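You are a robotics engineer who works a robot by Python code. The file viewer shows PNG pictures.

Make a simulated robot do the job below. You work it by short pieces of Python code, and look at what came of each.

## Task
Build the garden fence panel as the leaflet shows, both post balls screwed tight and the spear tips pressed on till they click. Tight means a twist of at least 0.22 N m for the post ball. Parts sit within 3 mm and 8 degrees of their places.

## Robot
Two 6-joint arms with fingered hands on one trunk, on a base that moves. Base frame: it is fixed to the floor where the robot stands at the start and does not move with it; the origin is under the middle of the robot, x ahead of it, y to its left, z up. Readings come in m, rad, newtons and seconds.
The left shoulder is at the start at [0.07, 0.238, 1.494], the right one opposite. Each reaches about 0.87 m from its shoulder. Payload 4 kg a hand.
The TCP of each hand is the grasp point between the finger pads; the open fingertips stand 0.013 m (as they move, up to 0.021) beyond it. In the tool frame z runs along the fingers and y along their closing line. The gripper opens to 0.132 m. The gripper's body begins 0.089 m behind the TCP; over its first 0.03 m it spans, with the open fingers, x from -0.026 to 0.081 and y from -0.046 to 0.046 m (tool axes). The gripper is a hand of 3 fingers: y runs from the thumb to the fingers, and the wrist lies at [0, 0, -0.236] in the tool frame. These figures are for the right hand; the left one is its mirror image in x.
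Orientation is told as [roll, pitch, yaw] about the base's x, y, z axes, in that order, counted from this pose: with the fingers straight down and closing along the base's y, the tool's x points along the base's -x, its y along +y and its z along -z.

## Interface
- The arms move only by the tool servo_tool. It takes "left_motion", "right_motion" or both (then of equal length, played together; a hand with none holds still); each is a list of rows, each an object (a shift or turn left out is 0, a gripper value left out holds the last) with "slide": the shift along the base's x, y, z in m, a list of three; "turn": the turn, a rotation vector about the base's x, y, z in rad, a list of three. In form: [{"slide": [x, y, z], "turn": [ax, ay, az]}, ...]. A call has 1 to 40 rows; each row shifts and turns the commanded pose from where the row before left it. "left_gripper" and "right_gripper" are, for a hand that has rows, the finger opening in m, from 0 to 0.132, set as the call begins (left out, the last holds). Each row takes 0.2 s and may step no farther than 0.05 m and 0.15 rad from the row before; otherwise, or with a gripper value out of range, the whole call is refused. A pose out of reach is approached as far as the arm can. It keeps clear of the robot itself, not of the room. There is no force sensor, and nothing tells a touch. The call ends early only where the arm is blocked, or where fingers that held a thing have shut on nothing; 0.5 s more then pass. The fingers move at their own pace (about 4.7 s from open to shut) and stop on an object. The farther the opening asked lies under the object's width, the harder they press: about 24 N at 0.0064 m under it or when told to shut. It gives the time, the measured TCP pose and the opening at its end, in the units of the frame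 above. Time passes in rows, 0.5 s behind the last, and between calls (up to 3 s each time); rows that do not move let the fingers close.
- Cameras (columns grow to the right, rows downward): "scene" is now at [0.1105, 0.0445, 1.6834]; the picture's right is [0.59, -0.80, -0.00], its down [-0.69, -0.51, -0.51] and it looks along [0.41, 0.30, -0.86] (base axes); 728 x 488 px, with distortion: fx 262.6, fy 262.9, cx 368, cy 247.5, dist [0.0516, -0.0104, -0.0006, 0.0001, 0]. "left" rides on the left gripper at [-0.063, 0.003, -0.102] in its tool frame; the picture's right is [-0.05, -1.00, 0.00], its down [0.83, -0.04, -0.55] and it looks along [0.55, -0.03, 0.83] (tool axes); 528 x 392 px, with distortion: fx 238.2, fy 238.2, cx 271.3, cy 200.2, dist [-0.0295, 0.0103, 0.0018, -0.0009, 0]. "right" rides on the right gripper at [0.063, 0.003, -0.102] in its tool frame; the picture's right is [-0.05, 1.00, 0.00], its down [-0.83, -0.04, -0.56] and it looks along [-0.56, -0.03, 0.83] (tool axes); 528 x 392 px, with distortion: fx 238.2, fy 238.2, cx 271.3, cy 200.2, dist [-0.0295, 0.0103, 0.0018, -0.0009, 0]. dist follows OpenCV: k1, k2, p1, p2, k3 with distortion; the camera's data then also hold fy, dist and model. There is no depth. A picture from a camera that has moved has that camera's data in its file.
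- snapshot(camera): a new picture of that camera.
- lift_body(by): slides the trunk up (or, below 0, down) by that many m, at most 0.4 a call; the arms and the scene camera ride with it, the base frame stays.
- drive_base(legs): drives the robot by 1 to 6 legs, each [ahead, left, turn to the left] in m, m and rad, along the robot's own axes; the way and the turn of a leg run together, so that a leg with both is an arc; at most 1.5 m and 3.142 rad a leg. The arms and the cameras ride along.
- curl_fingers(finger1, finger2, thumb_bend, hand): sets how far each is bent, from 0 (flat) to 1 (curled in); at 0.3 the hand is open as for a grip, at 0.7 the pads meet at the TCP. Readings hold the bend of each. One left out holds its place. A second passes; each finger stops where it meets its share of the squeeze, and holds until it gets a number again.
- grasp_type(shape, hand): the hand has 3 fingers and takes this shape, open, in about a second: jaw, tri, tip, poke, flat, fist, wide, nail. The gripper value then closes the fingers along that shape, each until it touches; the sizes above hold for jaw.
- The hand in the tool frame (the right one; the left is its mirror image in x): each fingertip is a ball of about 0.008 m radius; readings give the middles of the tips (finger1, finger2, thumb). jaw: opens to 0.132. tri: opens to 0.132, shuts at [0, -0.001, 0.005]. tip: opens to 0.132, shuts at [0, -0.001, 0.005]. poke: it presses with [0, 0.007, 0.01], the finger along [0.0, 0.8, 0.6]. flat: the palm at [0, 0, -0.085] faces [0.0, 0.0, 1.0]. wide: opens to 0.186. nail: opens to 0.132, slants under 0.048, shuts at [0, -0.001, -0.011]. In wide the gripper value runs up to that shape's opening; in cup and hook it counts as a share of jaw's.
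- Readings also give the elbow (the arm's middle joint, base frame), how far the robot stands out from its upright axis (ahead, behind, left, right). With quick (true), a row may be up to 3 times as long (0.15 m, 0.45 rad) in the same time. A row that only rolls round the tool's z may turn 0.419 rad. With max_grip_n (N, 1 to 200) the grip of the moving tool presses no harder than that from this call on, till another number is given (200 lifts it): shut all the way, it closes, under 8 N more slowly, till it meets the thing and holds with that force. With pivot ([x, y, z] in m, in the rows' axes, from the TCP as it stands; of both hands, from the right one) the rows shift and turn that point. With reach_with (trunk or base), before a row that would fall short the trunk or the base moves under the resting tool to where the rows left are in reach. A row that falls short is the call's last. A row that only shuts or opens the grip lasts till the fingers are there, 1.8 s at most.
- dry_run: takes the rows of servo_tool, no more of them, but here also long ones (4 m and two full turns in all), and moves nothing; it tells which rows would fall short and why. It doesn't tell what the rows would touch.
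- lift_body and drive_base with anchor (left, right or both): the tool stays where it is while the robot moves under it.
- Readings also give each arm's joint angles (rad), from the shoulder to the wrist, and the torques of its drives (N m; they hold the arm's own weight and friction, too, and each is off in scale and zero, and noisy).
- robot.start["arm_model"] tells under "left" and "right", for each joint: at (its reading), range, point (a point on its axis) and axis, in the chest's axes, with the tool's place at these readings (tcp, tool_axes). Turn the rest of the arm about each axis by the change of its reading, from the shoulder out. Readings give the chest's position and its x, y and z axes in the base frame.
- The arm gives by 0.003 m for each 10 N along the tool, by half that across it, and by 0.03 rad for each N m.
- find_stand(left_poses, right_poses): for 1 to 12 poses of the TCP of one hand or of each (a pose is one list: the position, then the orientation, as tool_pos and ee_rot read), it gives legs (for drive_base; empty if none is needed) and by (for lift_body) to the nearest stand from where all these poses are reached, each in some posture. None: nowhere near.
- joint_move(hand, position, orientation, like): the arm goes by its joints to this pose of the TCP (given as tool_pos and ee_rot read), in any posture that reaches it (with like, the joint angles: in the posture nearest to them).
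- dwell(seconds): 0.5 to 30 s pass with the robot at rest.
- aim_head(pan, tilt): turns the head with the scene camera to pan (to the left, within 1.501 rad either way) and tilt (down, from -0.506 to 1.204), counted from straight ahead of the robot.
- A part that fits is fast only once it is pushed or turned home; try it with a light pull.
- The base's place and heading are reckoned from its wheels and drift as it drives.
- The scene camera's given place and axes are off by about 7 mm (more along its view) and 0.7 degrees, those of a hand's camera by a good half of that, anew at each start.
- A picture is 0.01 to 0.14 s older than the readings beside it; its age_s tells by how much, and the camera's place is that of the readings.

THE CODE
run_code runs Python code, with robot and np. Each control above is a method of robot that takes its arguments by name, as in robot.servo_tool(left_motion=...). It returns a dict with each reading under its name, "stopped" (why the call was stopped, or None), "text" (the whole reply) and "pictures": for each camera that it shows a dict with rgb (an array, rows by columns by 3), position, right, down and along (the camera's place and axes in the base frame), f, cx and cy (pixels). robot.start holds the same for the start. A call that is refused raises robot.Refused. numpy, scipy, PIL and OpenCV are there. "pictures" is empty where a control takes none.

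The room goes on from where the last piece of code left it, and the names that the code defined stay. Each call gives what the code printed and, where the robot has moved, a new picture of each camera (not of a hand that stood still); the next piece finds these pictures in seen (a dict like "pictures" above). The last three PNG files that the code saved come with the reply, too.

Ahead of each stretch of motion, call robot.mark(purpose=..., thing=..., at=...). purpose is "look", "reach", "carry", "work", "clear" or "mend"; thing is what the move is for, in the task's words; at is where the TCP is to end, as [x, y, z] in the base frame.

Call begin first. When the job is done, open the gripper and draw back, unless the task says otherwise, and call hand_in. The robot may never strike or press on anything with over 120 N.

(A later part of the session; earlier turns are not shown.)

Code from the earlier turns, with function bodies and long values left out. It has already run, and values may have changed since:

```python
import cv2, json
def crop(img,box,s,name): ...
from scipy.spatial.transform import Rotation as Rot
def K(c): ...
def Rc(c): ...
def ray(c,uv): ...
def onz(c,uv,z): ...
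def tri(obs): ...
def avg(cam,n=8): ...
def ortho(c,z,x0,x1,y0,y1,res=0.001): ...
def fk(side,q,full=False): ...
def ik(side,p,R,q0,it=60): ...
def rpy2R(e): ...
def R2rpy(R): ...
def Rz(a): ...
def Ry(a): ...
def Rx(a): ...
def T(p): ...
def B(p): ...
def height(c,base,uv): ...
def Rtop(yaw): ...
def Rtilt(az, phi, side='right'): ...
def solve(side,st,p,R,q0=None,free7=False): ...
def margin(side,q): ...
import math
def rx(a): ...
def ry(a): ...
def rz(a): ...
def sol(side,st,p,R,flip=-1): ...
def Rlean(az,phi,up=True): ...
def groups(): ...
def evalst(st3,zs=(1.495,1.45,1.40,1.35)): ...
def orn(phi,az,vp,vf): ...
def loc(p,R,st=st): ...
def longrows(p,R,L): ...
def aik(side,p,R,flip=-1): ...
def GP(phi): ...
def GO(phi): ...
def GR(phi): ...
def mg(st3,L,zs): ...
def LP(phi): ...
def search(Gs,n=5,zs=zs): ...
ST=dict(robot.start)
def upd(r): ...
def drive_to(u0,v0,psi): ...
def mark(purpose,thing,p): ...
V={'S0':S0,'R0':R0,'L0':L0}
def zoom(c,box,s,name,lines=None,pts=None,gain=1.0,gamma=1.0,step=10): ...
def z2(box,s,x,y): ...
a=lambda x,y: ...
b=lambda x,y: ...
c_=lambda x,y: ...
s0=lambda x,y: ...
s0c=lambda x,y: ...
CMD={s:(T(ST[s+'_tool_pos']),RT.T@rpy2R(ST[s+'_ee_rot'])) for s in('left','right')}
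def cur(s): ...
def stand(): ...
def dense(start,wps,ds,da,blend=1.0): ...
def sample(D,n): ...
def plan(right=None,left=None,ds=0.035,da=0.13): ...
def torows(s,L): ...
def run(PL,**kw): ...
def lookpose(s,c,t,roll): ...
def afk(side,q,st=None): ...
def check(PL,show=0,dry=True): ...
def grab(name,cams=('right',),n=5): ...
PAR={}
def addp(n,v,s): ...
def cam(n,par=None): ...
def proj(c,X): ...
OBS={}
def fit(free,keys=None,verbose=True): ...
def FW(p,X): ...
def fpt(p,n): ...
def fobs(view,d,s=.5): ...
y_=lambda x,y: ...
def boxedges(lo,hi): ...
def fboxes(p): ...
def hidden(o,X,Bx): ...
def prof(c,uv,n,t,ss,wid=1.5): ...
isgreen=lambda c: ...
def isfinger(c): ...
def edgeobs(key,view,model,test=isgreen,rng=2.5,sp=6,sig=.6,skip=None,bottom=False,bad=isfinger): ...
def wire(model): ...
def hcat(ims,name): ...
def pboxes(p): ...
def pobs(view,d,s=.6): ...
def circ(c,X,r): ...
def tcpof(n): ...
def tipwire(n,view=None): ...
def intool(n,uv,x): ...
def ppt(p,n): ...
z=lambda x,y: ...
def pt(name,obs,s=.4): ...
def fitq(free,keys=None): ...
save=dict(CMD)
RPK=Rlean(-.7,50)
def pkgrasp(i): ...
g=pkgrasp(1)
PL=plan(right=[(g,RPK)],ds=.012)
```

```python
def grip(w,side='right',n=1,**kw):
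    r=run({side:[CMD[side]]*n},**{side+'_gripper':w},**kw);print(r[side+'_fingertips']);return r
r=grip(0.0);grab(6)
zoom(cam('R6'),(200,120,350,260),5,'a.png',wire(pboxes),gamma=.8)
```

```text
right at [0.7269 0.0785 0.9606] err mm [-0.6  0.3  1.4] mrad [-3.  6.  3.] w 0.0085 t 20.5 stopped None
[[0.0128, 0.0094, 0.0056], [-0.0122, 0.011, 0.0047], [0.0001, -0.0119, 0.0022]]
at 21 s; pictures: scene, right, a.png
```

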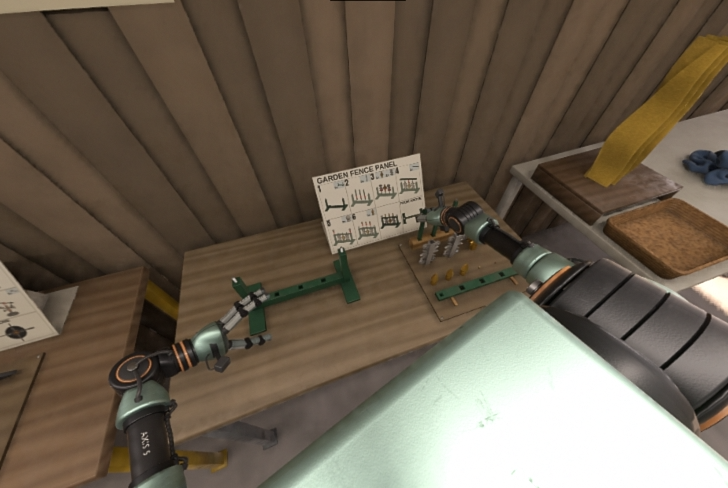

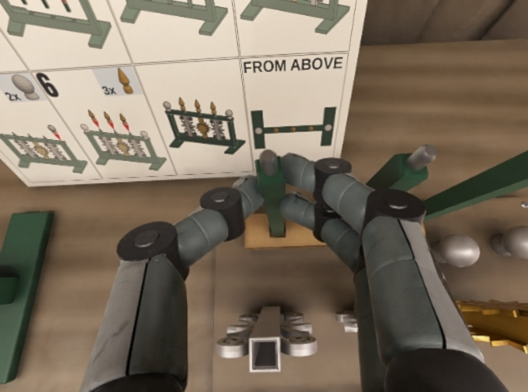

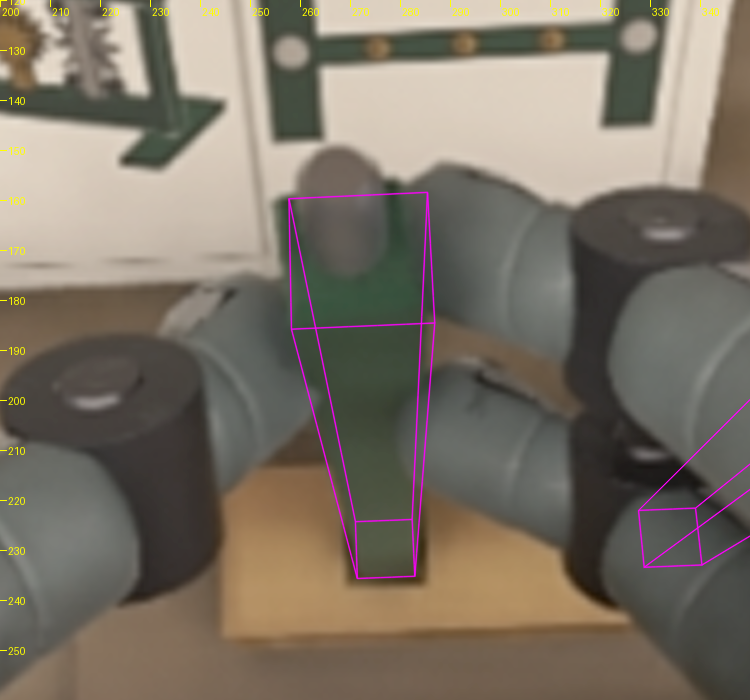

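```python
h=FW(PAR,fpt(PAR,'h1'))
mark('carry','picket',(h[0],h[1],.95))
PL=plan(right=[(g+[0,0,.05],RPK)],ds=.011)
if check(PL):
    r=run(PL);grab(7,('right','left','scene'));print(ST['right_fingertips'])
    hcat([zoom(cam('R7'),(235,135,315,245),7,None,gamma=.6),zoom(cam('L7'),(160,20,280,90),7,None,gamma=.8)],'a.png')
```

```text
right 6 rows; margins [1.01 1.02 0.34 0.96 2.21 1.42 1.  ] min|j6| 0.53 step 0.03 end [-0.14  0.98  0.    1.55  0.65 -0.59  2.01]
right at [0.7272 0.0799 1.0108] err mm [-0.3  1.7  1.6] mrad [ 5.  3. -1.] w 0.0077 t 22.2 stopped None
[[0.0119, 0.0108, 0.0059], [-0.0118, 0.0088, 0.0037], [-0.0003, -0.0097, 0.002]]
at 22 s; pictures: scene, right, a.png
```

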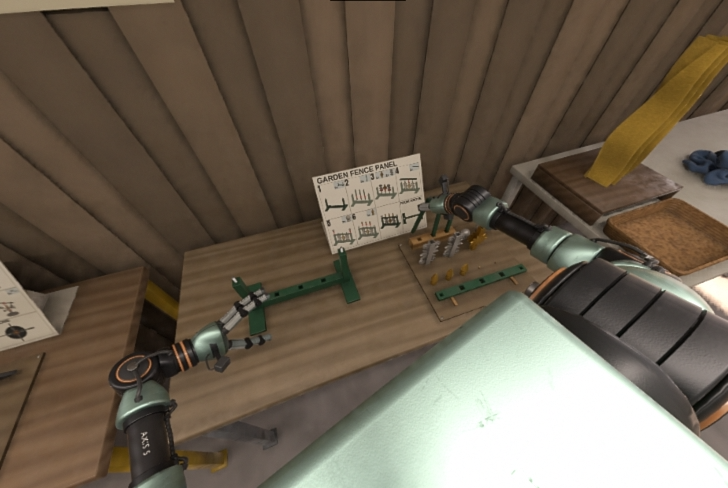

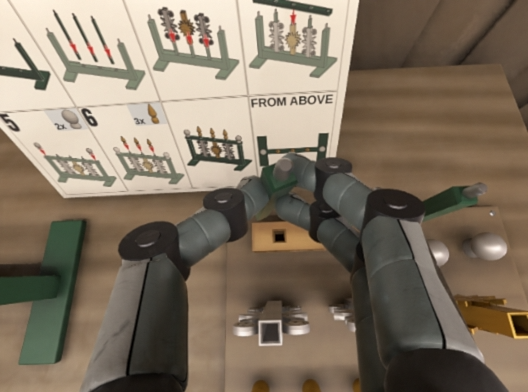

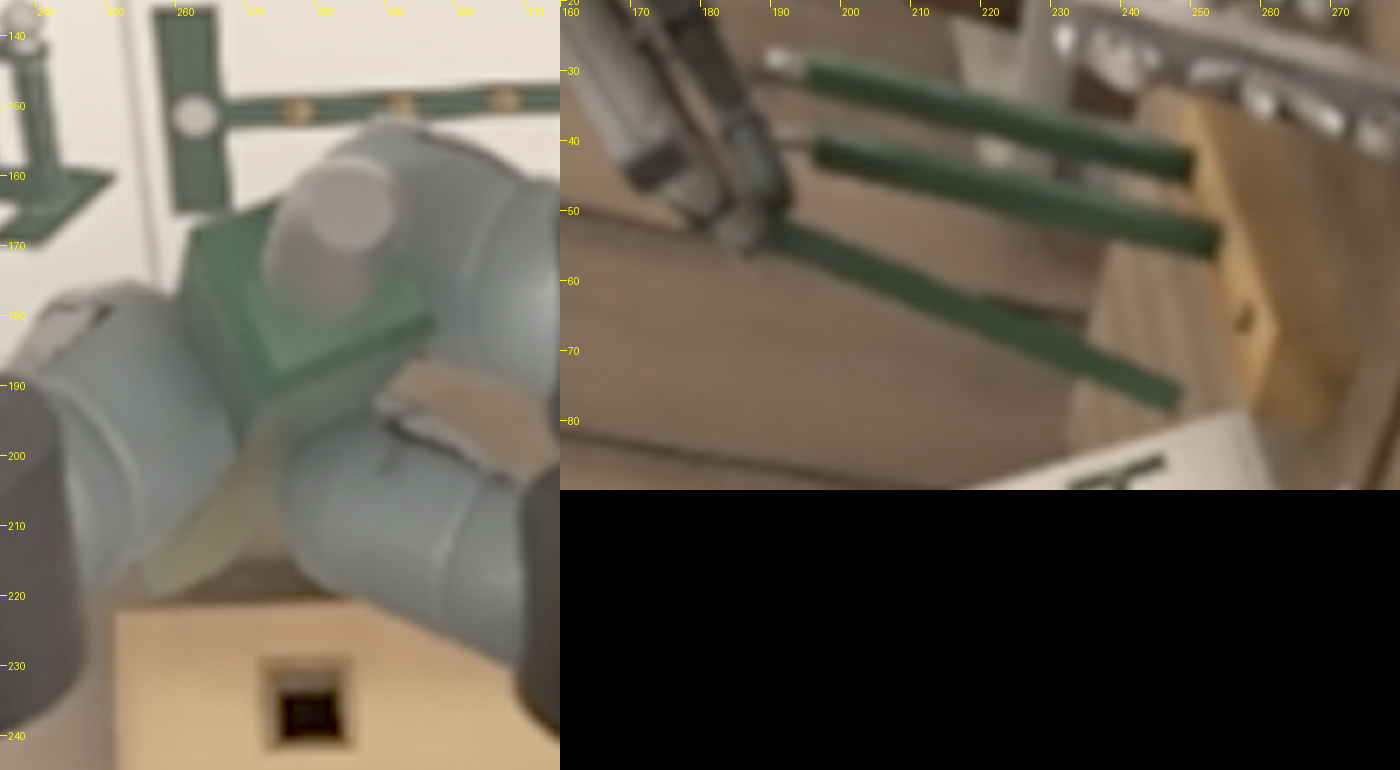

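```python
grab(8,('right','left','scene'))
hcat([zoom(cam('R8'),(235,135,315,245),7,None,gamma=.6),zoom(cam('L8'),(160,20,280,90),5,None,gamma=.8),zoom(cam('S8'),(400,185,450,250),7,None,gamma=.8)],'a.png')
print(np.abs(V['R8']['rgb'][150:220,250:300].astype(int)-V['R7']['rgb'][150:220,250:300]).mean())
```

```text
2.5985714285714288
at 22 s; pictures: a.png
```

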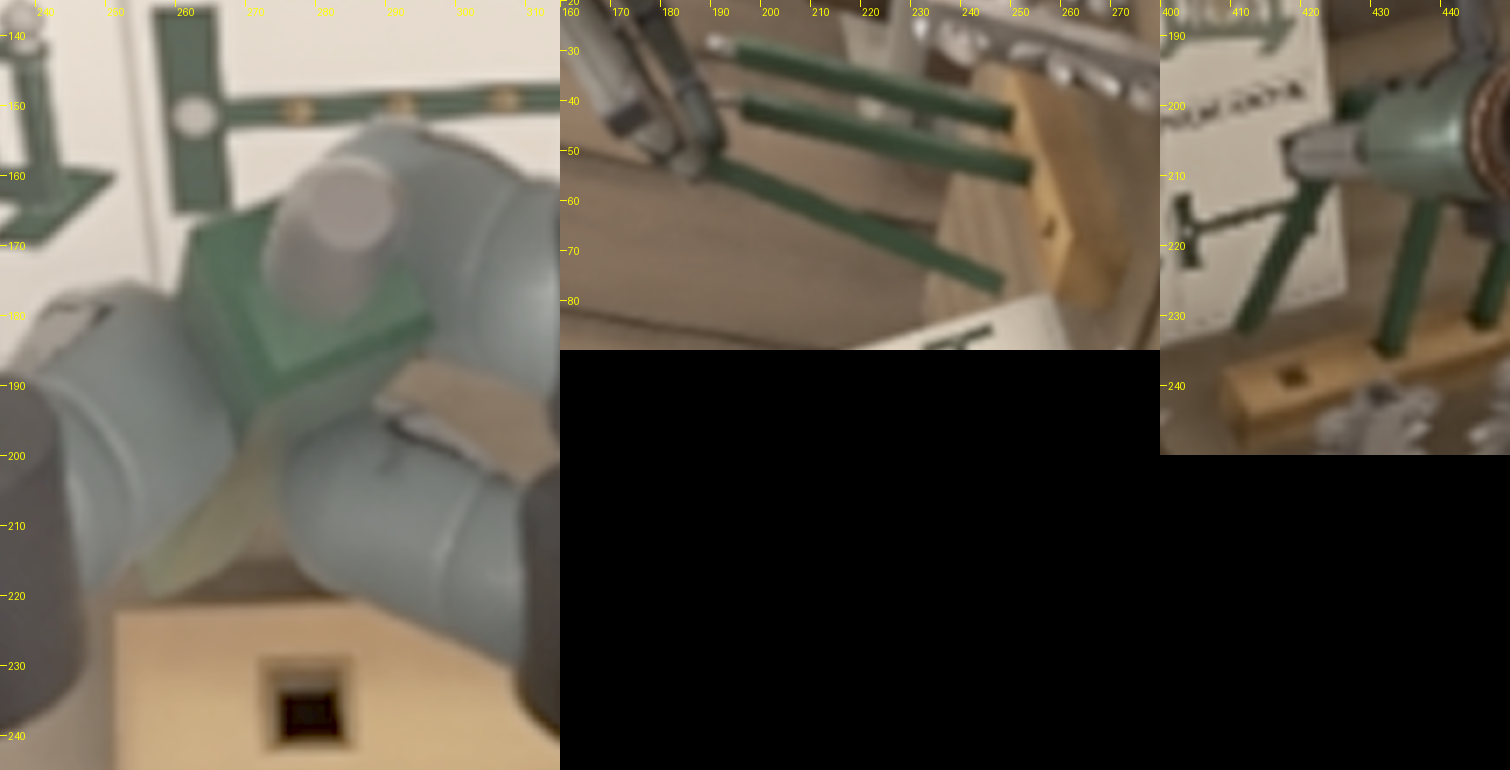

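```python
def tcpp(n,par):
    p,R=V[n]['tcp'];e=par.get('n'+n,np.zeros(6));return p+e[:3],cv2.Rodrigues(e[3:])[0]@R
addp('PL',[.178,.0058],[.01,.0005])
def heldW(par,name,n,X):
    p,R=tcpp(n,par);h=par[name];return (np.array(X,float)@cv2.Rodrigues(h[3:])[0].T+h[:3])@HREF[name]@R.T+p
HREF={}
def kpt(p,n):
    L,w=p['PL']
    if n=='t':return [0,0,.0126]
    if n=='b':return [0,0,-L]
    if n=='s':return [0,0,0]
    return [w*(1 if n[1]=='+' else -1),w*(1 if n[2]=='+' else -1),-.001 if n[0]=='c' else -L]
def heldfit(n,obs,ptf=kpt,Rref=None,x0=(.003,0,.02,0,0,0),extra=('PL',),s=.5):
    name='H'+str(n);addp(name,x0,[.01,.01,.004,.5,.5,.8]);HREF[name]=RPK if Rref is None else Rref;keys=[]
    for c,d in obs.items():
        OBS[name+c]=(c+str(n),lambda p,ns=list(d):heldW(p,name,'R'+str(n),[ptf(p,k) for k in ns]),np.array(list(d.values()),float),None,s);keys.append(name+c)
    fit([name]+list(extra),keys)
    for k in keys: del OBS[k]
z=lambda x,y:z2((235,135),7,x,y)
heldfit(8,{'R':{'c++':z(190,232),'c-+':z(265,405),'c--':z(435,322),'t':z(350,207),'b':z(150,560)},'L':{'b':z2((160,20),5,1001-560,284)},'S':{'b':z2((400,185),7,1243-1160,329)}})
print(heldW(PAR,'H8','R8',[kpt(PAR,'b'),kpt(PAR,'s')]))
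r=upd(robot.dwell(seconds=1.0));print(r['t'],r['right_width'],r['right_fingertips'])
grab(9,('right','left'))
hcat([zoom(cam('R9'),(235,135,315,245),5,None,gamma=.6),zoom(cam('L9'),(160,20,280,90),5,None,gamma=.8)],'a.png')
```

```text
H8 [ 0.0008 -0.0043  0.0202  0.118  -0.1631  0.407 ] +- [ 1.3  0.1  3.1  5.3  5.4 17.9]
PL [0.1848 0.0057] +- [3.5 0.2]
{'H8R': (5, 0.37), 'H8L': (1, 0.35), 'H8S': (1, 0.28)}
[[0.7524 0.1035 0.8499]
 [0.7281 0.0755 1.0309]]
23.2 0.0075 [[0.0119, 0.0108, 0.0059], [-0.0118, 0.0088, 0.0037], [-0.0003, -0.0097, 0.002]]
at 23 s; pictures: scene, a.png
```

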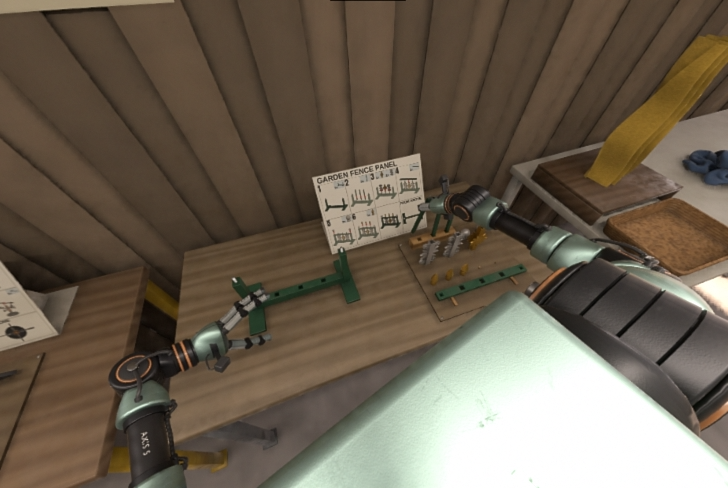

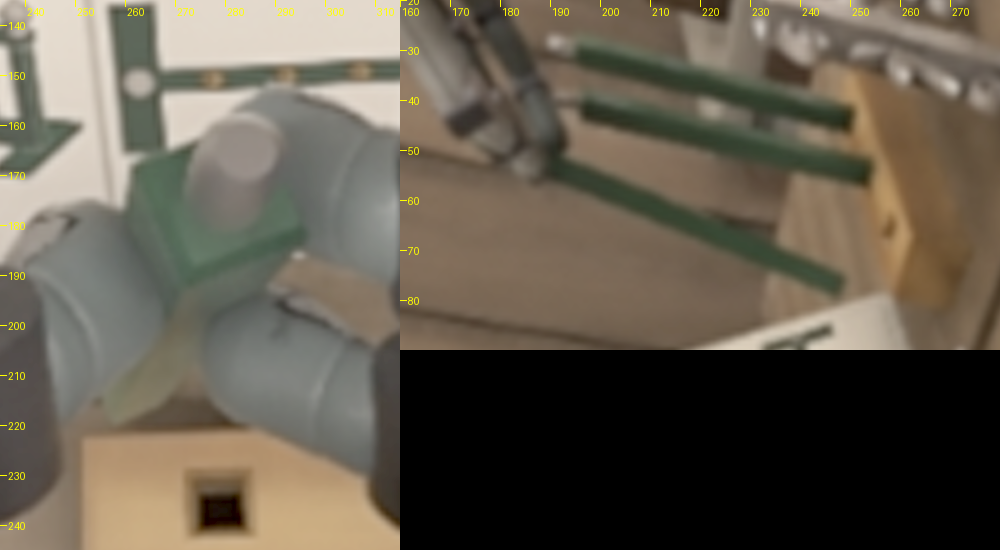

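```python
def handfor(name,X,W,Rw):
    # hand pose that puts part point X at world W with part rotation Rw
    h=PAR[name];Rh=cv2.Rodrigues(h[3:])[0];R=Rw@Rh.T@HREF[name]
    return np.array(W)-R@HREF[name].T@(Rh@np.array(X,float)+h[:3]),R
RF=rz(PAR['F'][3]+math.pi/2);b=kpt(PAR,'b')
PL=plan(right=[handfor('H8',b,(.745,.18,.87),rz(.7)),handfor('H8',b,(.748,.30,.895),rz(1.25)),handfor('H8',b,(.742,.43,.90),RF),handfor('H8',b,h+[.005,-.03,.04],RF),handfor('H8',b,h+[0,0,.016],RF)+(.015,)],da=.11)
if check(PL):
    r=run(PL);grab(10,('right','left','scene'));print(ST['right_fingertips'])
    def hbox(name,n):
        def m(p):
            L,w=p['PL'];Q=heldW(p,name,'R'+str(n),np.vstack([np.zeros(3),np.eye(3)]));return np.array([[[-w,-w,-L+.003],[w,w,-.002]]]),(Q[1:]-Q[0]).T,Q[0]
        return m
    def holewire(i,s=.007): return [FW(PAR,np.array(fpt(PAR,'h%d'%i))+np.array([[1,1,0],[1,-1,0],[-1,-1,0],[-1,1,0],[1,1,0]])*s)]
    W_=wire(hbox('H8',10))+holewire(1)
    hcat([zoom(cam('R10'),(235,145,305,245),6,None,W_,gamma=.6),zoom(cam('L10'),(190,215,370,300),6,None,W_,gamma=.8)],'a.png')
```

```text
right 21 rows; margins [ 1.04 -0.08  0.36  0.86  1.95  0.61  1.06] min|j6| 0.64 step 0.14 end [ 0.39 -0.26  0.    1.42  0.24 -1.24  0.62]
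right hand would fall short: row 19, 20, 21 (row 19: the arm would meet the robot's body; short by 0.018 m and 0.0 rad; the last pose is in reach with the trunk moved by -0.3 m; with reach_with the robot looks for a place from which the rows are in reach)
right
at 23 s; pictures: scene
```

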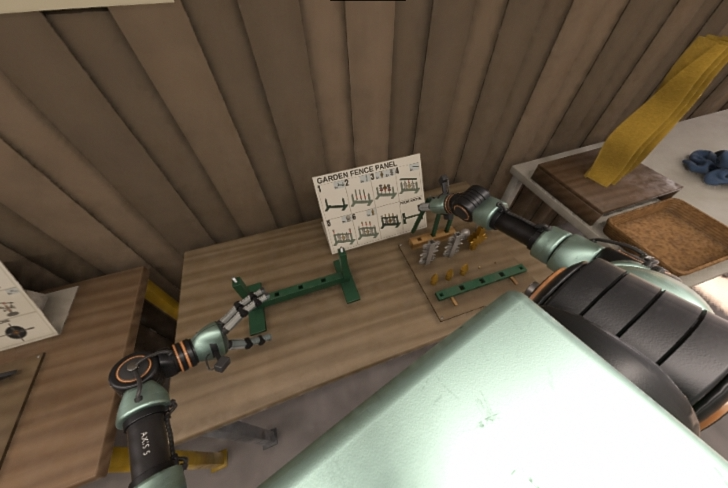

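```python
def hbox(name,n):
    def m(p):
        L,w=p['PL'];Q=heldW(p,name,'R'+str(n),np.vstack([np.zeros(3),np.eye(3)]));return np.array([[[-w,-w,-L+.003],[w,w,-.002]]]),(Q[1:]-Q[0]).T,Q[0]
    return m
def holewire(i,s=.007): return [FW(PAR,np.array(fpt(PAR,'h%d'%i))+np.array([[1,1,0],[1,-1,0],[-1,-1,0],[-1,1,0],[1,1,0]])*s)]
h=FW(PAR,fpt(PAR,'h2'))
PL=plan(right=[handfor('H8',b,(.745,.18,.87),rz(.7)),handfor('H8',b,(.748,.30,.895),rz(1.25)),handfor('H8',b,(.742,.42,.895),RF),handfor('H8',b,h+[.008,-.025,.04],RF),handfor('H8',b,h+[0,0,.016],RF)+(.015,)],da=.11)
if check(PL):
    mark('carry','picket',handfor('H8',b,h+[0,0,-.025],RF)[0])
    r=run(PL);grab(10,('right','left','scene'));print(ST['right_fingertips'])
    W_=wire(hbox('H8',10))+holewire(2)
    hcat([zoom(cam('R10'),(235,145,305,245),6,None,W_,gamma=.6),zoom(cam('L10'),(170,165,350,240),6,None,W_,gamma=.8)],'a.png')
```

```text
right 19 rows; margins [1.04 0.1  0.36 0.86 1.95 0.63 1.06] min|j6| 0.64 step 0.14 end [ 0.32 -0.07  0.    1.56  0.43 -1.31  0.62]
right at [0.68   0.5567 1.0079] err mm [0.5 0.7 1.3] mrad [-1.  7.  2.] w 0.0072 t 27.9 stopped None
[[0.0124, 0.0092, 0.005], [-0.0118, 0.0088, 0.0037], [-0.0008, -0.0111, 0.0027]]
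at 28 s; pictures: scene, right, a.png
```

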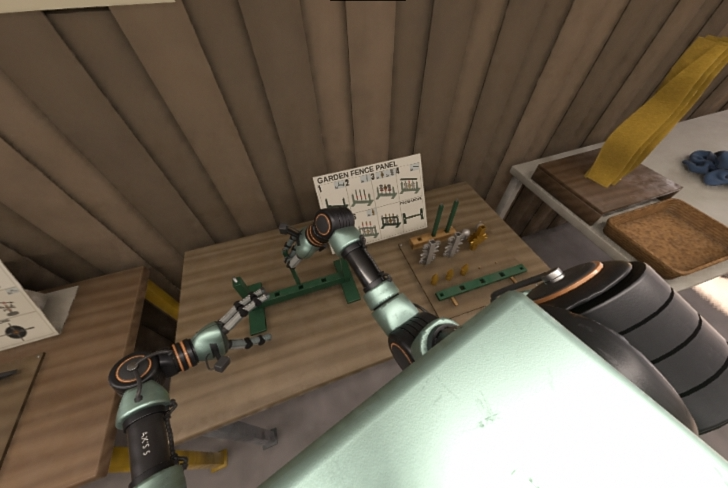

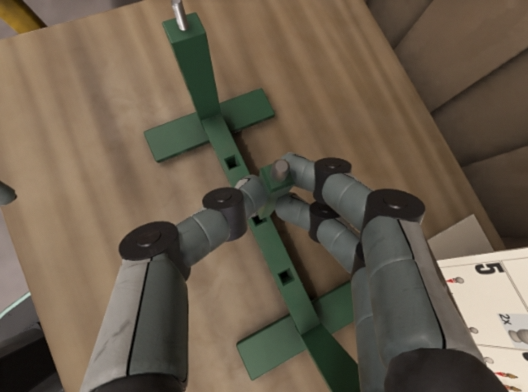

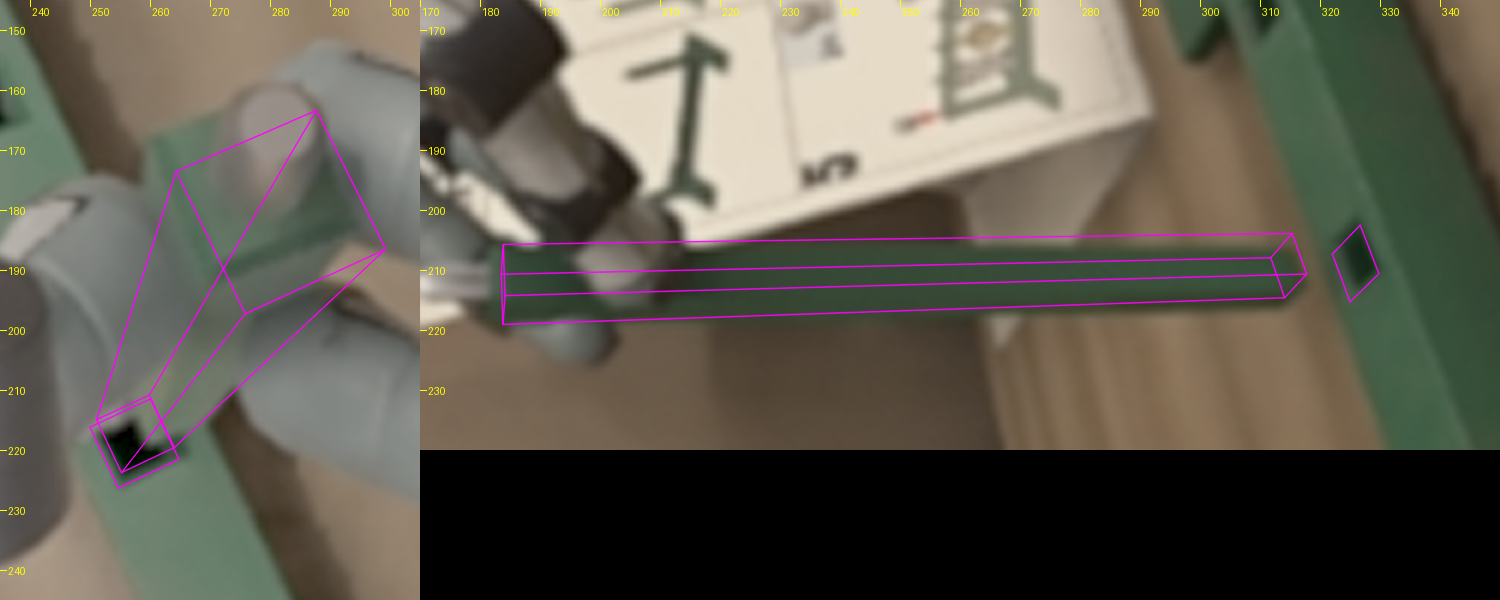

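```python
edgeobs('fe','R10',fboxes,rng=2.5);edgeobs('fe','L10',fboxes,rng=2)
fitq(['F','Fd','P','Pd','Pt','scrBL','right','left','scene','noise']);print(PAR['nR10'],PAR['nL10'])
hcat([zoom(cam('R10'),(240,150,305,235),9,None,gamma=.8,gain=1.8),zoom(cam('L10'),(295,195,335,225),12,None,gamma=.8,gain=1.5),zoom(cam('S10'),(280,255,315,295),12,None,gamma=.8,gain=1.5)],'a.png')
```

```text
{'F': [0.6826, 0.5585, 0.8263, -0.0149], 'Fd': [0.0795, 0.1593, 0.0143, 0.0106, 0.1275, 0.0359, 0.0943, 0.0247, 0.007, 0.0212], 'P': [0.729, 0.0195, 0.8252, -0.013], 'Pd': [0.0597, 0.006, 0.1551, 0.0126], 'Pt': [0.0, -0.0003, -0.0, 0.0007, 0.0002, 0.0007], 'scrBL': [0.7545, 0.1445, 0.7891], 'right': [-0.001, -0.0002, -0.0017, 0.0025, 0.0013, 0.0025], 'left': [0.0014, 0.0, 0.0002, -0.0077, 0.0028, -0.0001], 'scene': [-0.0007, -0.0047, -0.0108, 0.0037, -0.0108, 0.0051]}
[-0.0008 -0.0004  0.0003 -0.001   0.0002  0.0002] [ 0.0004  0.0003 -0.0001  0.0004 -0.0006  0.0007]
at 28 s; pictures: a.png
```

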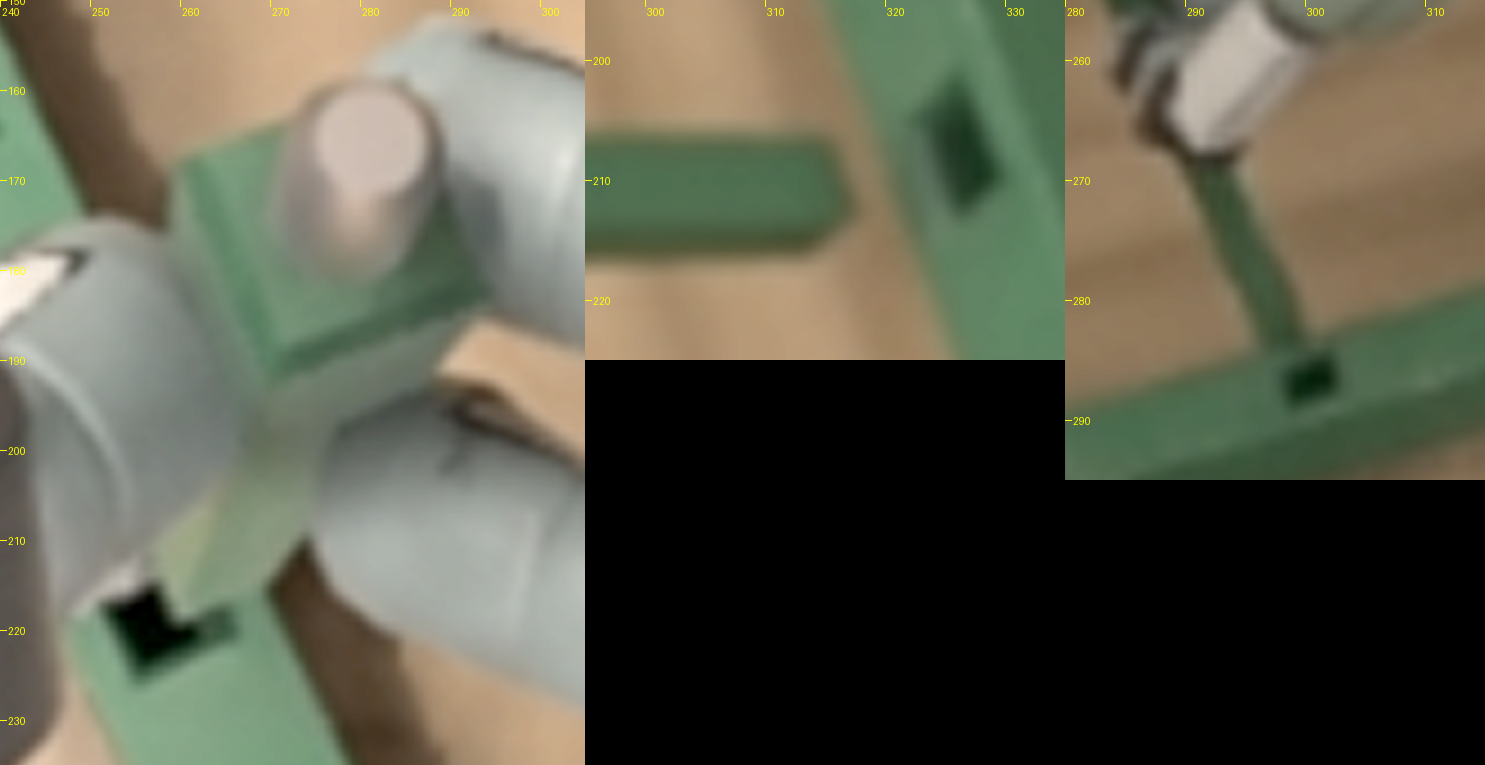

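```python
def heldfit(n,obs,ptf=kpt,Rref=None,x0=(.003,0,.02,0,0,0),extra=('PL',),s=.5,edges=(),model=None,test=isgreen,pri=(.01,.01,.004,.5,.5,.8)):
    name='H'+str(n);addp(name,x0,pri);HREF[name]=RPK if Rref is None else Rref;keys=[]
    for c,d in obs.items():
        OBS[name+c]=(c+str(n),lambda p,ns=list(d):heldW(p,name,'R'+str(n),[ptf(p,k) for k in ns]),np.array(list(d.values()),float),None,s);keys.append(name+c)
    if keys: fit([name]+list(extra),keys,not edges)
    for it in range(2 if edges else 0):
        for c in edges:
            if edgeobs('he',c+str(n),(model or hbox)(name,n),test=test,rng=2,sp=4) and 'he'+c+str(n) not in keys: keys.append('he'+c+str(n))
        fit([name]+list(extra),keys,it)
    for k in keys: del OBS[k]
def heldpose(name,n,X,W,Rw):
    Q=heldW(PAR,name,'R'+str(n),np.vstack([np.zeros(3),np.eye(3),X]));R=(Q[1:4]-Q[0]).T
    print('offset mm',np.round((Q[4]-W)*1e3,1),'rot deg',np.round(np.degrees(Rot.from_matrix(R@Rw.T).as_rotvec()),1));return Q[4],R
z=lambda x,y:z2((240,150),9,x,y);y_=lambda x,y:z2((295,195),12,x-585,y)
heldfit(10,{'R':{'c++':z(170,165),'c-+':z(272,383),'c--':z(492,298),'t':z(369,140),'b-+':z(174,624),'b--':z(265,585)},'L':{'b++':y_(858,210),'b-+':y_(830,135),'b+-':y_(810,258)}},x0=PAR['H8'],edges='LS')
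heldpose('H10',10,kpt(PAR,'b'),h,RF)
W_=wire(hbox('H10',10))+holewire(2,.0075)
hcat([zoom(cam('R10'),(240,150,305,235),7,None,W_,gamma=.8,gain=1.8),zoom(cam('L10'),(295,195,335,225),12,None,W_,gamma=.8,gain=1.5)],'a.png')
```

```text
H10 [ 0.0018 -0.002   0.0221  0.0731 -0.1724  0.3761] +- [ 0.3  0.1  0.7  3.   1.9 18.5]
PL [0.1858 0.0058] +- [0.9 0.1]
{'H10R': (6, 0.51), 'H10L': (3, 0.24), 'heL10': (17, 0.25), 'heS10': (9, 0.3)}
offset mm [ 5.6  2.3 18.1] rot deg [-0.1 -2.3 -1.4]
at 28 s; pictures: a.png
```

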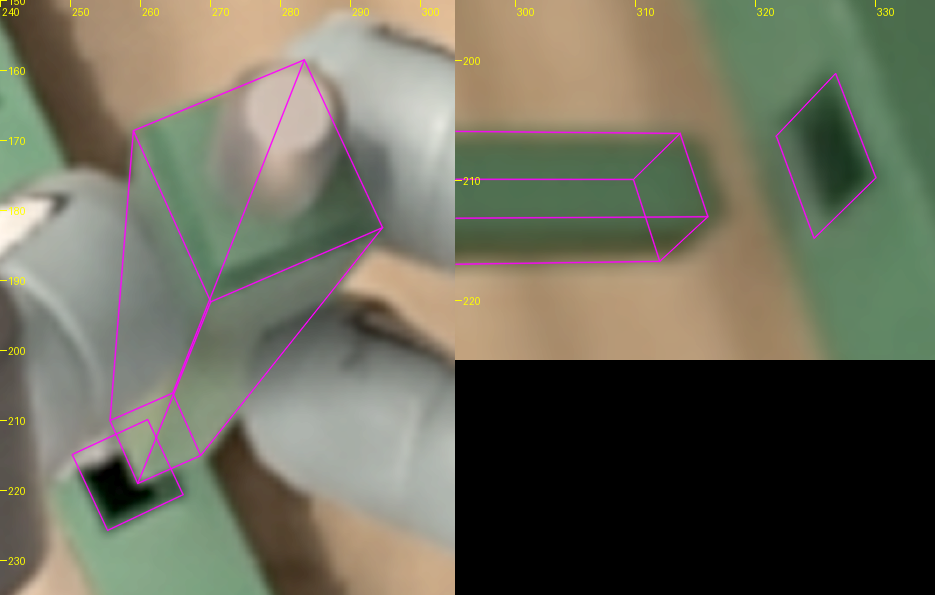

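```python
def corrected(Xm,Rm,W,Rw,cmd=None):
    p,R=cmd or CMD['right'];D=Rw@Rm.T;return np.array(W)+D@(p-Xm),Rot.from_matrix(D@R).as_matrix()
h=FW(PAR,fpt(PAR,'h2'));RF=rz(PAR['F'][3]+math.pi/2)
Xm,Rm=heldpose('H10',10,kpt(PAR,'b'),h,RF)
PL=plan(right=[corrected(Xm,Rm,h+[0,0,.004],RF)],ds=.007)
r=run(PL);grab(11,('right','left','scene'));print(ST['right_fingertips'])
def locview(n,rng=2.5,model=fboxes,key='fe',**kw):
    if 'n'+n not in PAR: addp('n'+n,np.zeros(6),[.0005]*3+[.0012]*3)
    for it in range(2):
        if edgeobs(key,n,model,rng=rng if it==0 else 1.5,**kw): fit(['n'+n],[key+n],0)
def showheld(n,name,i):
    W_=wire(hbox(name,n))+holewire(i,.0075);hh=FW(PAR,fpt(PAR,'h%d'%i));ims=[]
    for c in'RL':
        u,v=np.round(proj(cam(c+str(n)),hh)[0]).astype(int)
        for w in(None,W_): ims.append(zoom(cam(c+str(n)),(u-16,v-20,u+16,v+14),11,None,w,gamma=.8,gain=1.7))
    hcat(ims,'a.png')
locview('R11');locview('L11');heldpose('H10',11,kpt(PAR,'b'),h,RF);showheld(11,'H10',2)
```

```text
offset mm [ 5.2  2.5 17.9] rot deg [-0.1 -2.3 -1.3]
right at [0.6808 0.5534 0.9943] err mm [-0.2  0.2  1.4] mrad [ 3.  4. -2.] w 0.0077 t 29.1 stopped None
[[0.0124, 0.0092, 0.005], [-0.0125, 0.0083, 0.0032], [-0.0008, -0.0111, 0.0027]]
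offset mm [1.2 0.7 4.3] rot deg [ 0.2 -0.2 -0.3]
at 29 s; pictures: scene, right, a.png
```

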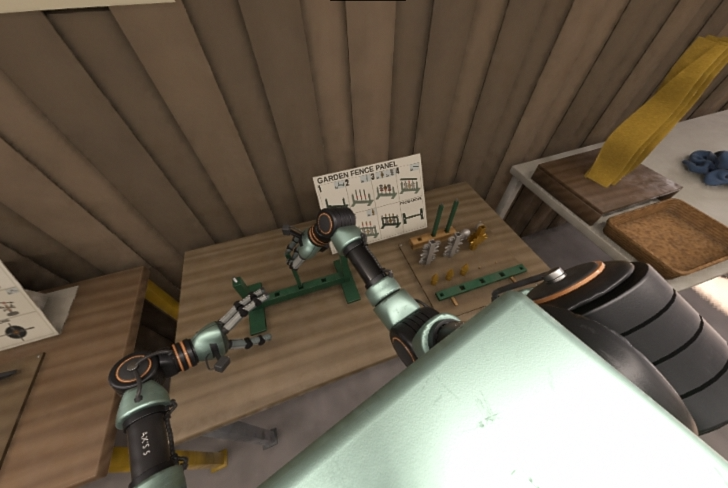

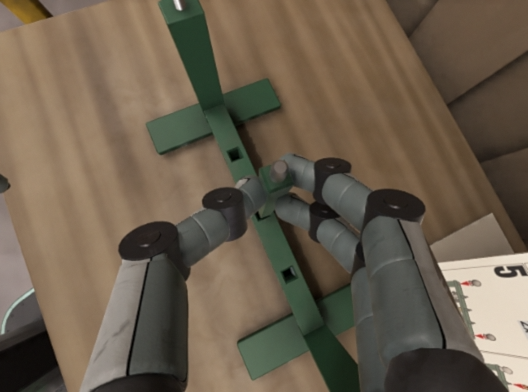

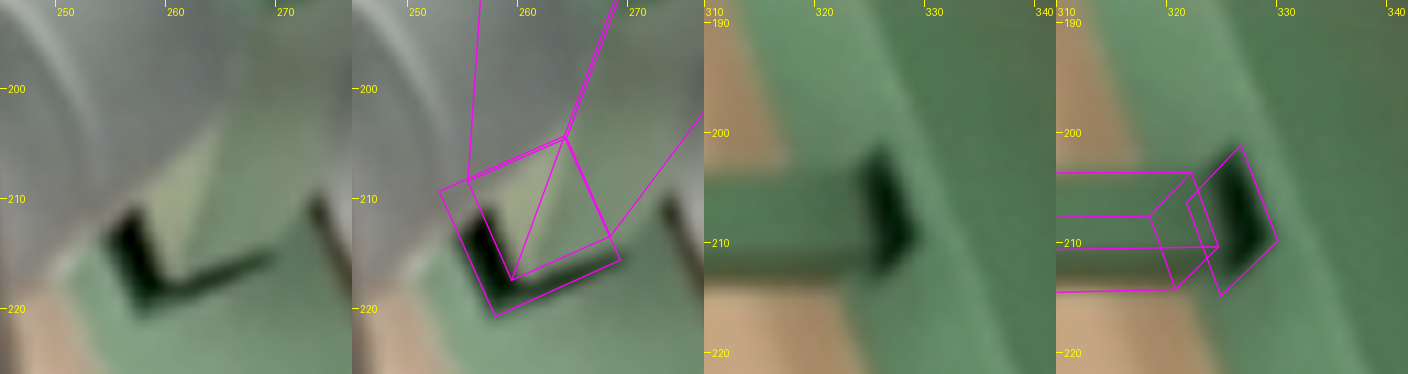

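```python
def rel(d,R=None,ds=None,base=None):
    p,R0_=(base or CMD['right'])[:2];w=(p+np.array(d,float),R0_ if R is None else R@R0_);return w+((ds,) if ds else ())
def steps(L): return {'right':[rel(np.array(d)*1e-3) for d in L]}
r=run(steps([(-1.4,-.6,-1),(-1.4,-.6,-3.5),(-1.4,-.6,-7),(-1.2,-.5,-11),(-1,-.4,-14)]));grab(12,('right','left'));print(ST['right_fingertips'],ST['right_joint torques'])
locview('R12');locview('L12');heldpose('H10',12,kpt(PAR,'b'),h,RF);showheld(12,'H10',2)
```

```text
right at [0.6803 0.5542 0.9806] err mm [0.3 1.3 1.7] mrad [ 0.  4. -3.] w 0.0077 t 30.4 stopped None
[[0.0124, 0.0092, 0.005], [-0.0125, 0.0083, 0.0032], [-0.0008, -0.0111, 0.0027]] [11.87, -1.33, -0.1, 6.13, 0.53, 0.63, 0.03]
offset mm [ 0.1 -0.1 -9.9] rot deg [ 0.  -0.2 -0.4]
at 30 s; pictures: scene, right, a.png
```

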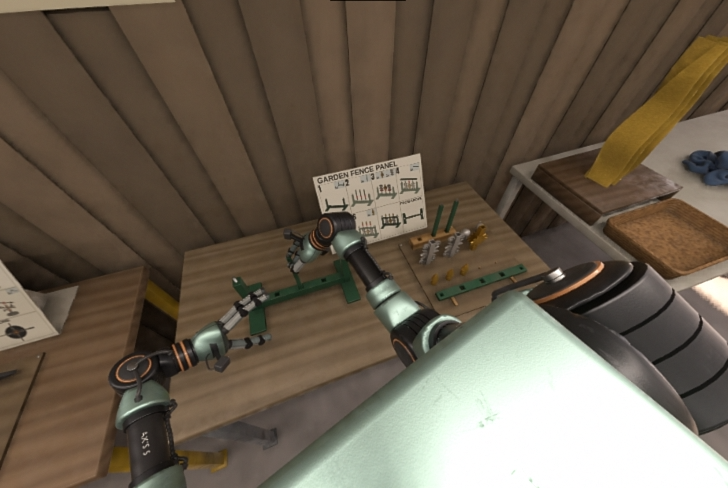

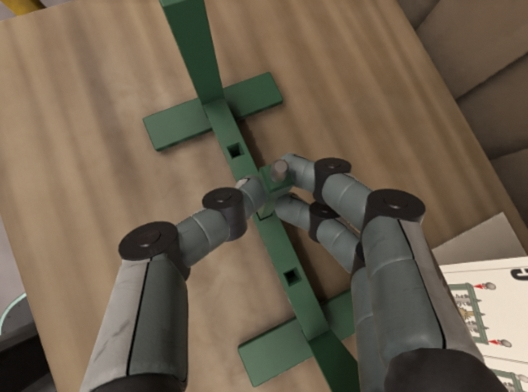

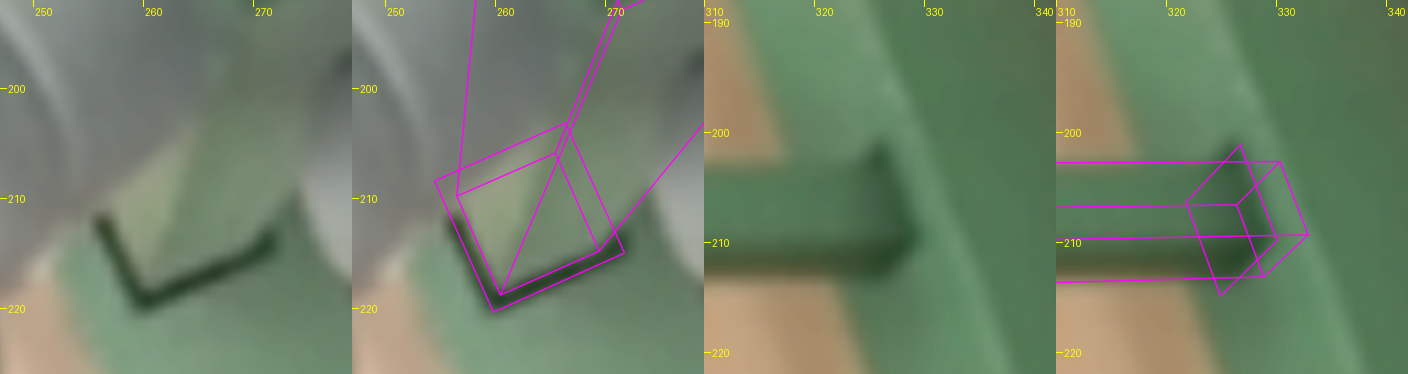

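```python
r=run(steps([(0,0,-4),(0,0,-10),(0,0,-15),(0,0,-18),(0,0,-20)]));grab(13,('right','left'));print(ST['right_fingertips'],ST['right_joint torques'])
locview('R13');locview('L13');heldpose('H10',13,kpt(PAR,'b'),h,RF)
hcat([zoom(cam(n),(250,150,305,200),8,None,gamma=.8,gain=1.7) for n in('R12','R13')],'a.png')
```

```text
right at [0.6814 0.5533 0.9622] err mm [1.3 0.4 3.3] mrad [ 7.  0. -1.] w 0.0073 t 31.7 stopped None
[[0.0124, 0.0092, 0.005], [-0.0125, 0.0083, 0.0032], [-0.0008, -0.0111, 0.0027]] [9.68, 0.34, -0.2, 3.79, 0.09, 0.07, -0.01]
offset mm [  1.5   0.5 -27.9] rot deg [ 0.4 -0.4 -0.2]
at 32 s; pictures: scene, right, a.png
```

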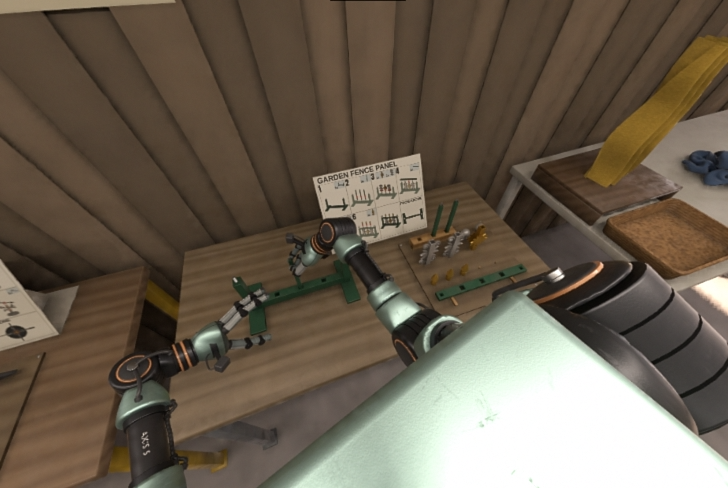

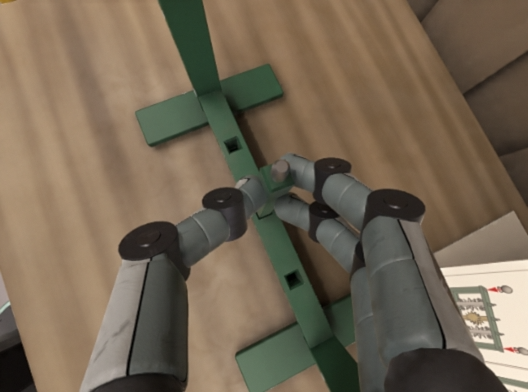

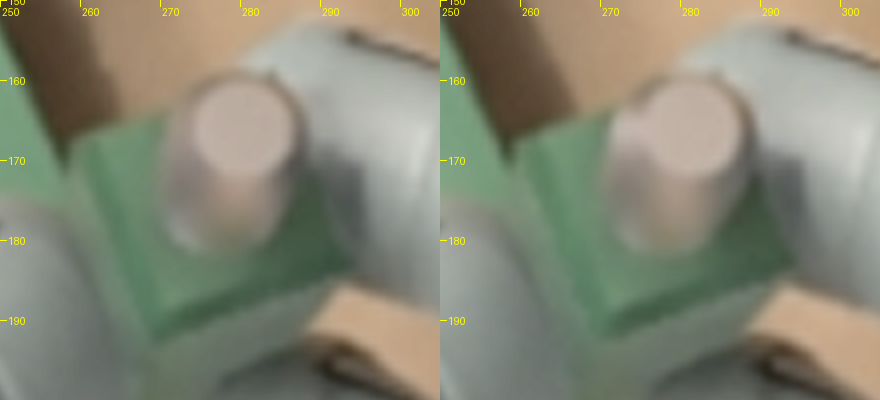

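```python
def force(tau0,side='right',tau=None):
    q=ST[side+'_joint angles'];pp,RR,pts,axs=fk(side,q,True);J=np.cross(axs,pp-pts)
    d=np.array(tau if tau is not None else ST[side+'_joint torques'])-tau0;w=np.array([1/.6,1/.6,0,1/.4,1/.12,1/.12,0])
    return np.round(rz(math.radians(stand()[2]))@np.linalg.lstsq(J*w[:,None],-d*w,rcond=None)[0],1)
tau0=np.array([11.87,-1.33,-0.1,6.13,0.53,0.63,0.03]);print(force(tau0))
mark('work','picket',CMD['right'][0]-[0,0,.003])
r=run(steps([(0,0,-1.5),(0,0,-3)]));grab(14,('right','left'));print(ST['right_fingertips'],ST['right_joint torques'],force(tau0))
locview('R14');locview('L14');heldpose('H10',14,kpt(PAR,'b'),h,RF)
hcat([zoom(cam(n),(180,190,230,230),9,None,gamma=.8,gain=1.3) for n in('L13','L14')],'a.png')
```

```text
[0.5 0.6 4.3]
right at [0.682  0.5535 0.9618] err mm [1.9 0.6 5.9] mrad [ 5. -2. -2.] w 0.0073 t 32.5 stopped None
[[0.0124, 0.0092, 0.005], [-0.0125, 0.0083, 0.0032], [-0.0008, -0.0111, 0.0027]] [7.77, 0.71, -0.1, 1.89, -0.41, -0.43, 0.0] [0.6 0.7 8.4]
offset mm [  3.1   1.1 -27.4] rot deg [ 0.4 -0.6 -0.2]
at 32 s; pictures: scene, a.png
```

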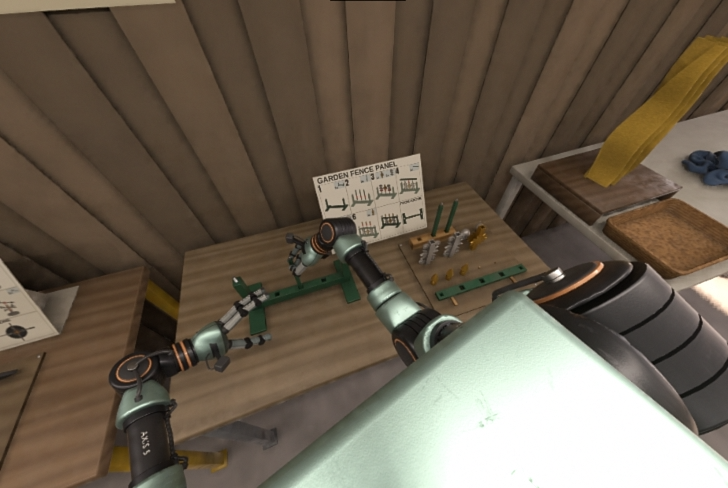

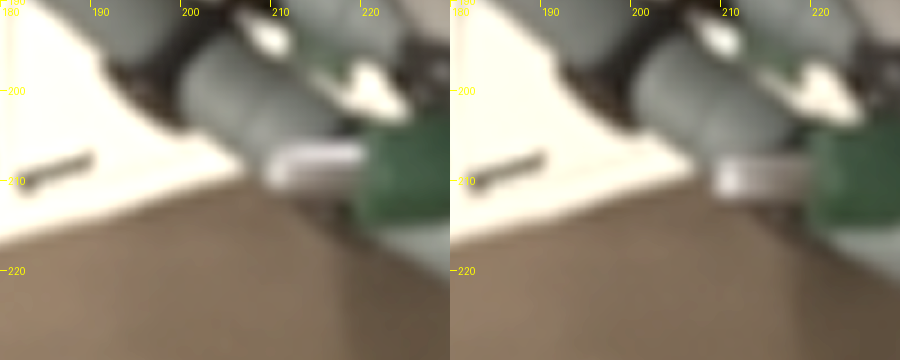

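```python
V['R14']['rgb']=avg('right',16)['rgb']
ims=[]
for n,i in(('R14',1),('R14',3),('R2',3)):
    hh=FW(PAR,fpt(PAR,'h%d'%i));u,v=np.round(proj(cam(n),hh)[0]).astype(int)
    for w in(None,holewire(i,.0075)+[holewire(i,.0063)[0]-[0,0,.028]]): ims.append(zoom(cam(n),(u-11,v-11,u+11,v+11),11,None,w,gamma=.45,gain=2))
    print((hh-cam(n)['position']))
hcat(ims,'a.png')
```

```text
[ 0.0211  0.0995 -0.2544]
[ 0.0187 -0.0596 -0.2544]
[ 0.0843  0.059  -0.3624]
at 32 s; pictures: a.png
```

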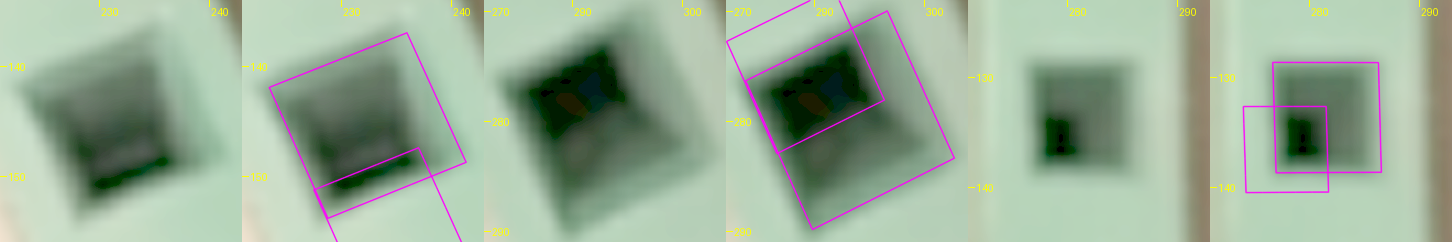

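```python
RPK=Rlean(-.7,50)
def pkgrasp(i):
    X=ppt(PAR,'s%d'%i);X[2]=0.958;return X-RPK@[0,-0.0007,0.0022]
g=pkgrasp(2)
p,R=CMD['right'];back=p+[0,0,.012]-.05*R[:,2]
mark('clear','picket',back)
r=run(steps([(0,0,3),(0,0,4),(0,0,4),(0,0,4)]),right_gripper=0.032)
PL=plan(right=[(back,R,.02),((.66,.38,1.06),Rlean(52,44)),((.685,.19,1.035),Rlean(22,46)),((.685,.06,1.01),Rlean(5,48)),(g-.04*RPK[:,2],RPK,.02)],ds=.04)
if r['right_width']>.024 and check(PL):
    mark('reach','picket',g)
    r=run(PL);grab(15,('right','left','scene'))
    c=cam('R15');print(proj(c,[ppt(PAR,k) for k in('s2','t2','b2','s3','t3')]))
    hcat([zoom(c,(240,105,400,225),6,None,wire(pboxes),gamma=.8),zoom(cam('L15'),(195,190,235,230),10,None,gamma=.8)],'a.png')
```

```text
right at [0.6811 0.5538 0.9613] err mm [1.1 0.9 1.4] mrad [ 2.  2. -4.] w 0.0303 t 33.7 stopped None
right 19 rows; margins [0.72 0.14 0.09 0.65 1.84 0.62 0.9 ] min|j6| 0.35 step 0.16 end [-0.32  1.12  0.    1.45  0.83 -0.35  1.96]
right at [0.696  0.0217 0.9847] err mm [-0.7  1.8 -0.4] mrad [2. 6. 1.] w 0.0307 t 38.5 stopped None
[[272.2542 142.9971]
 [271.2472 130.8043]
 [277.6435 208.705 ]
 [377.396  137.5794]
 [386.5787 124.7794]]
at 38 s; pictures: scene, right, a.png
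```

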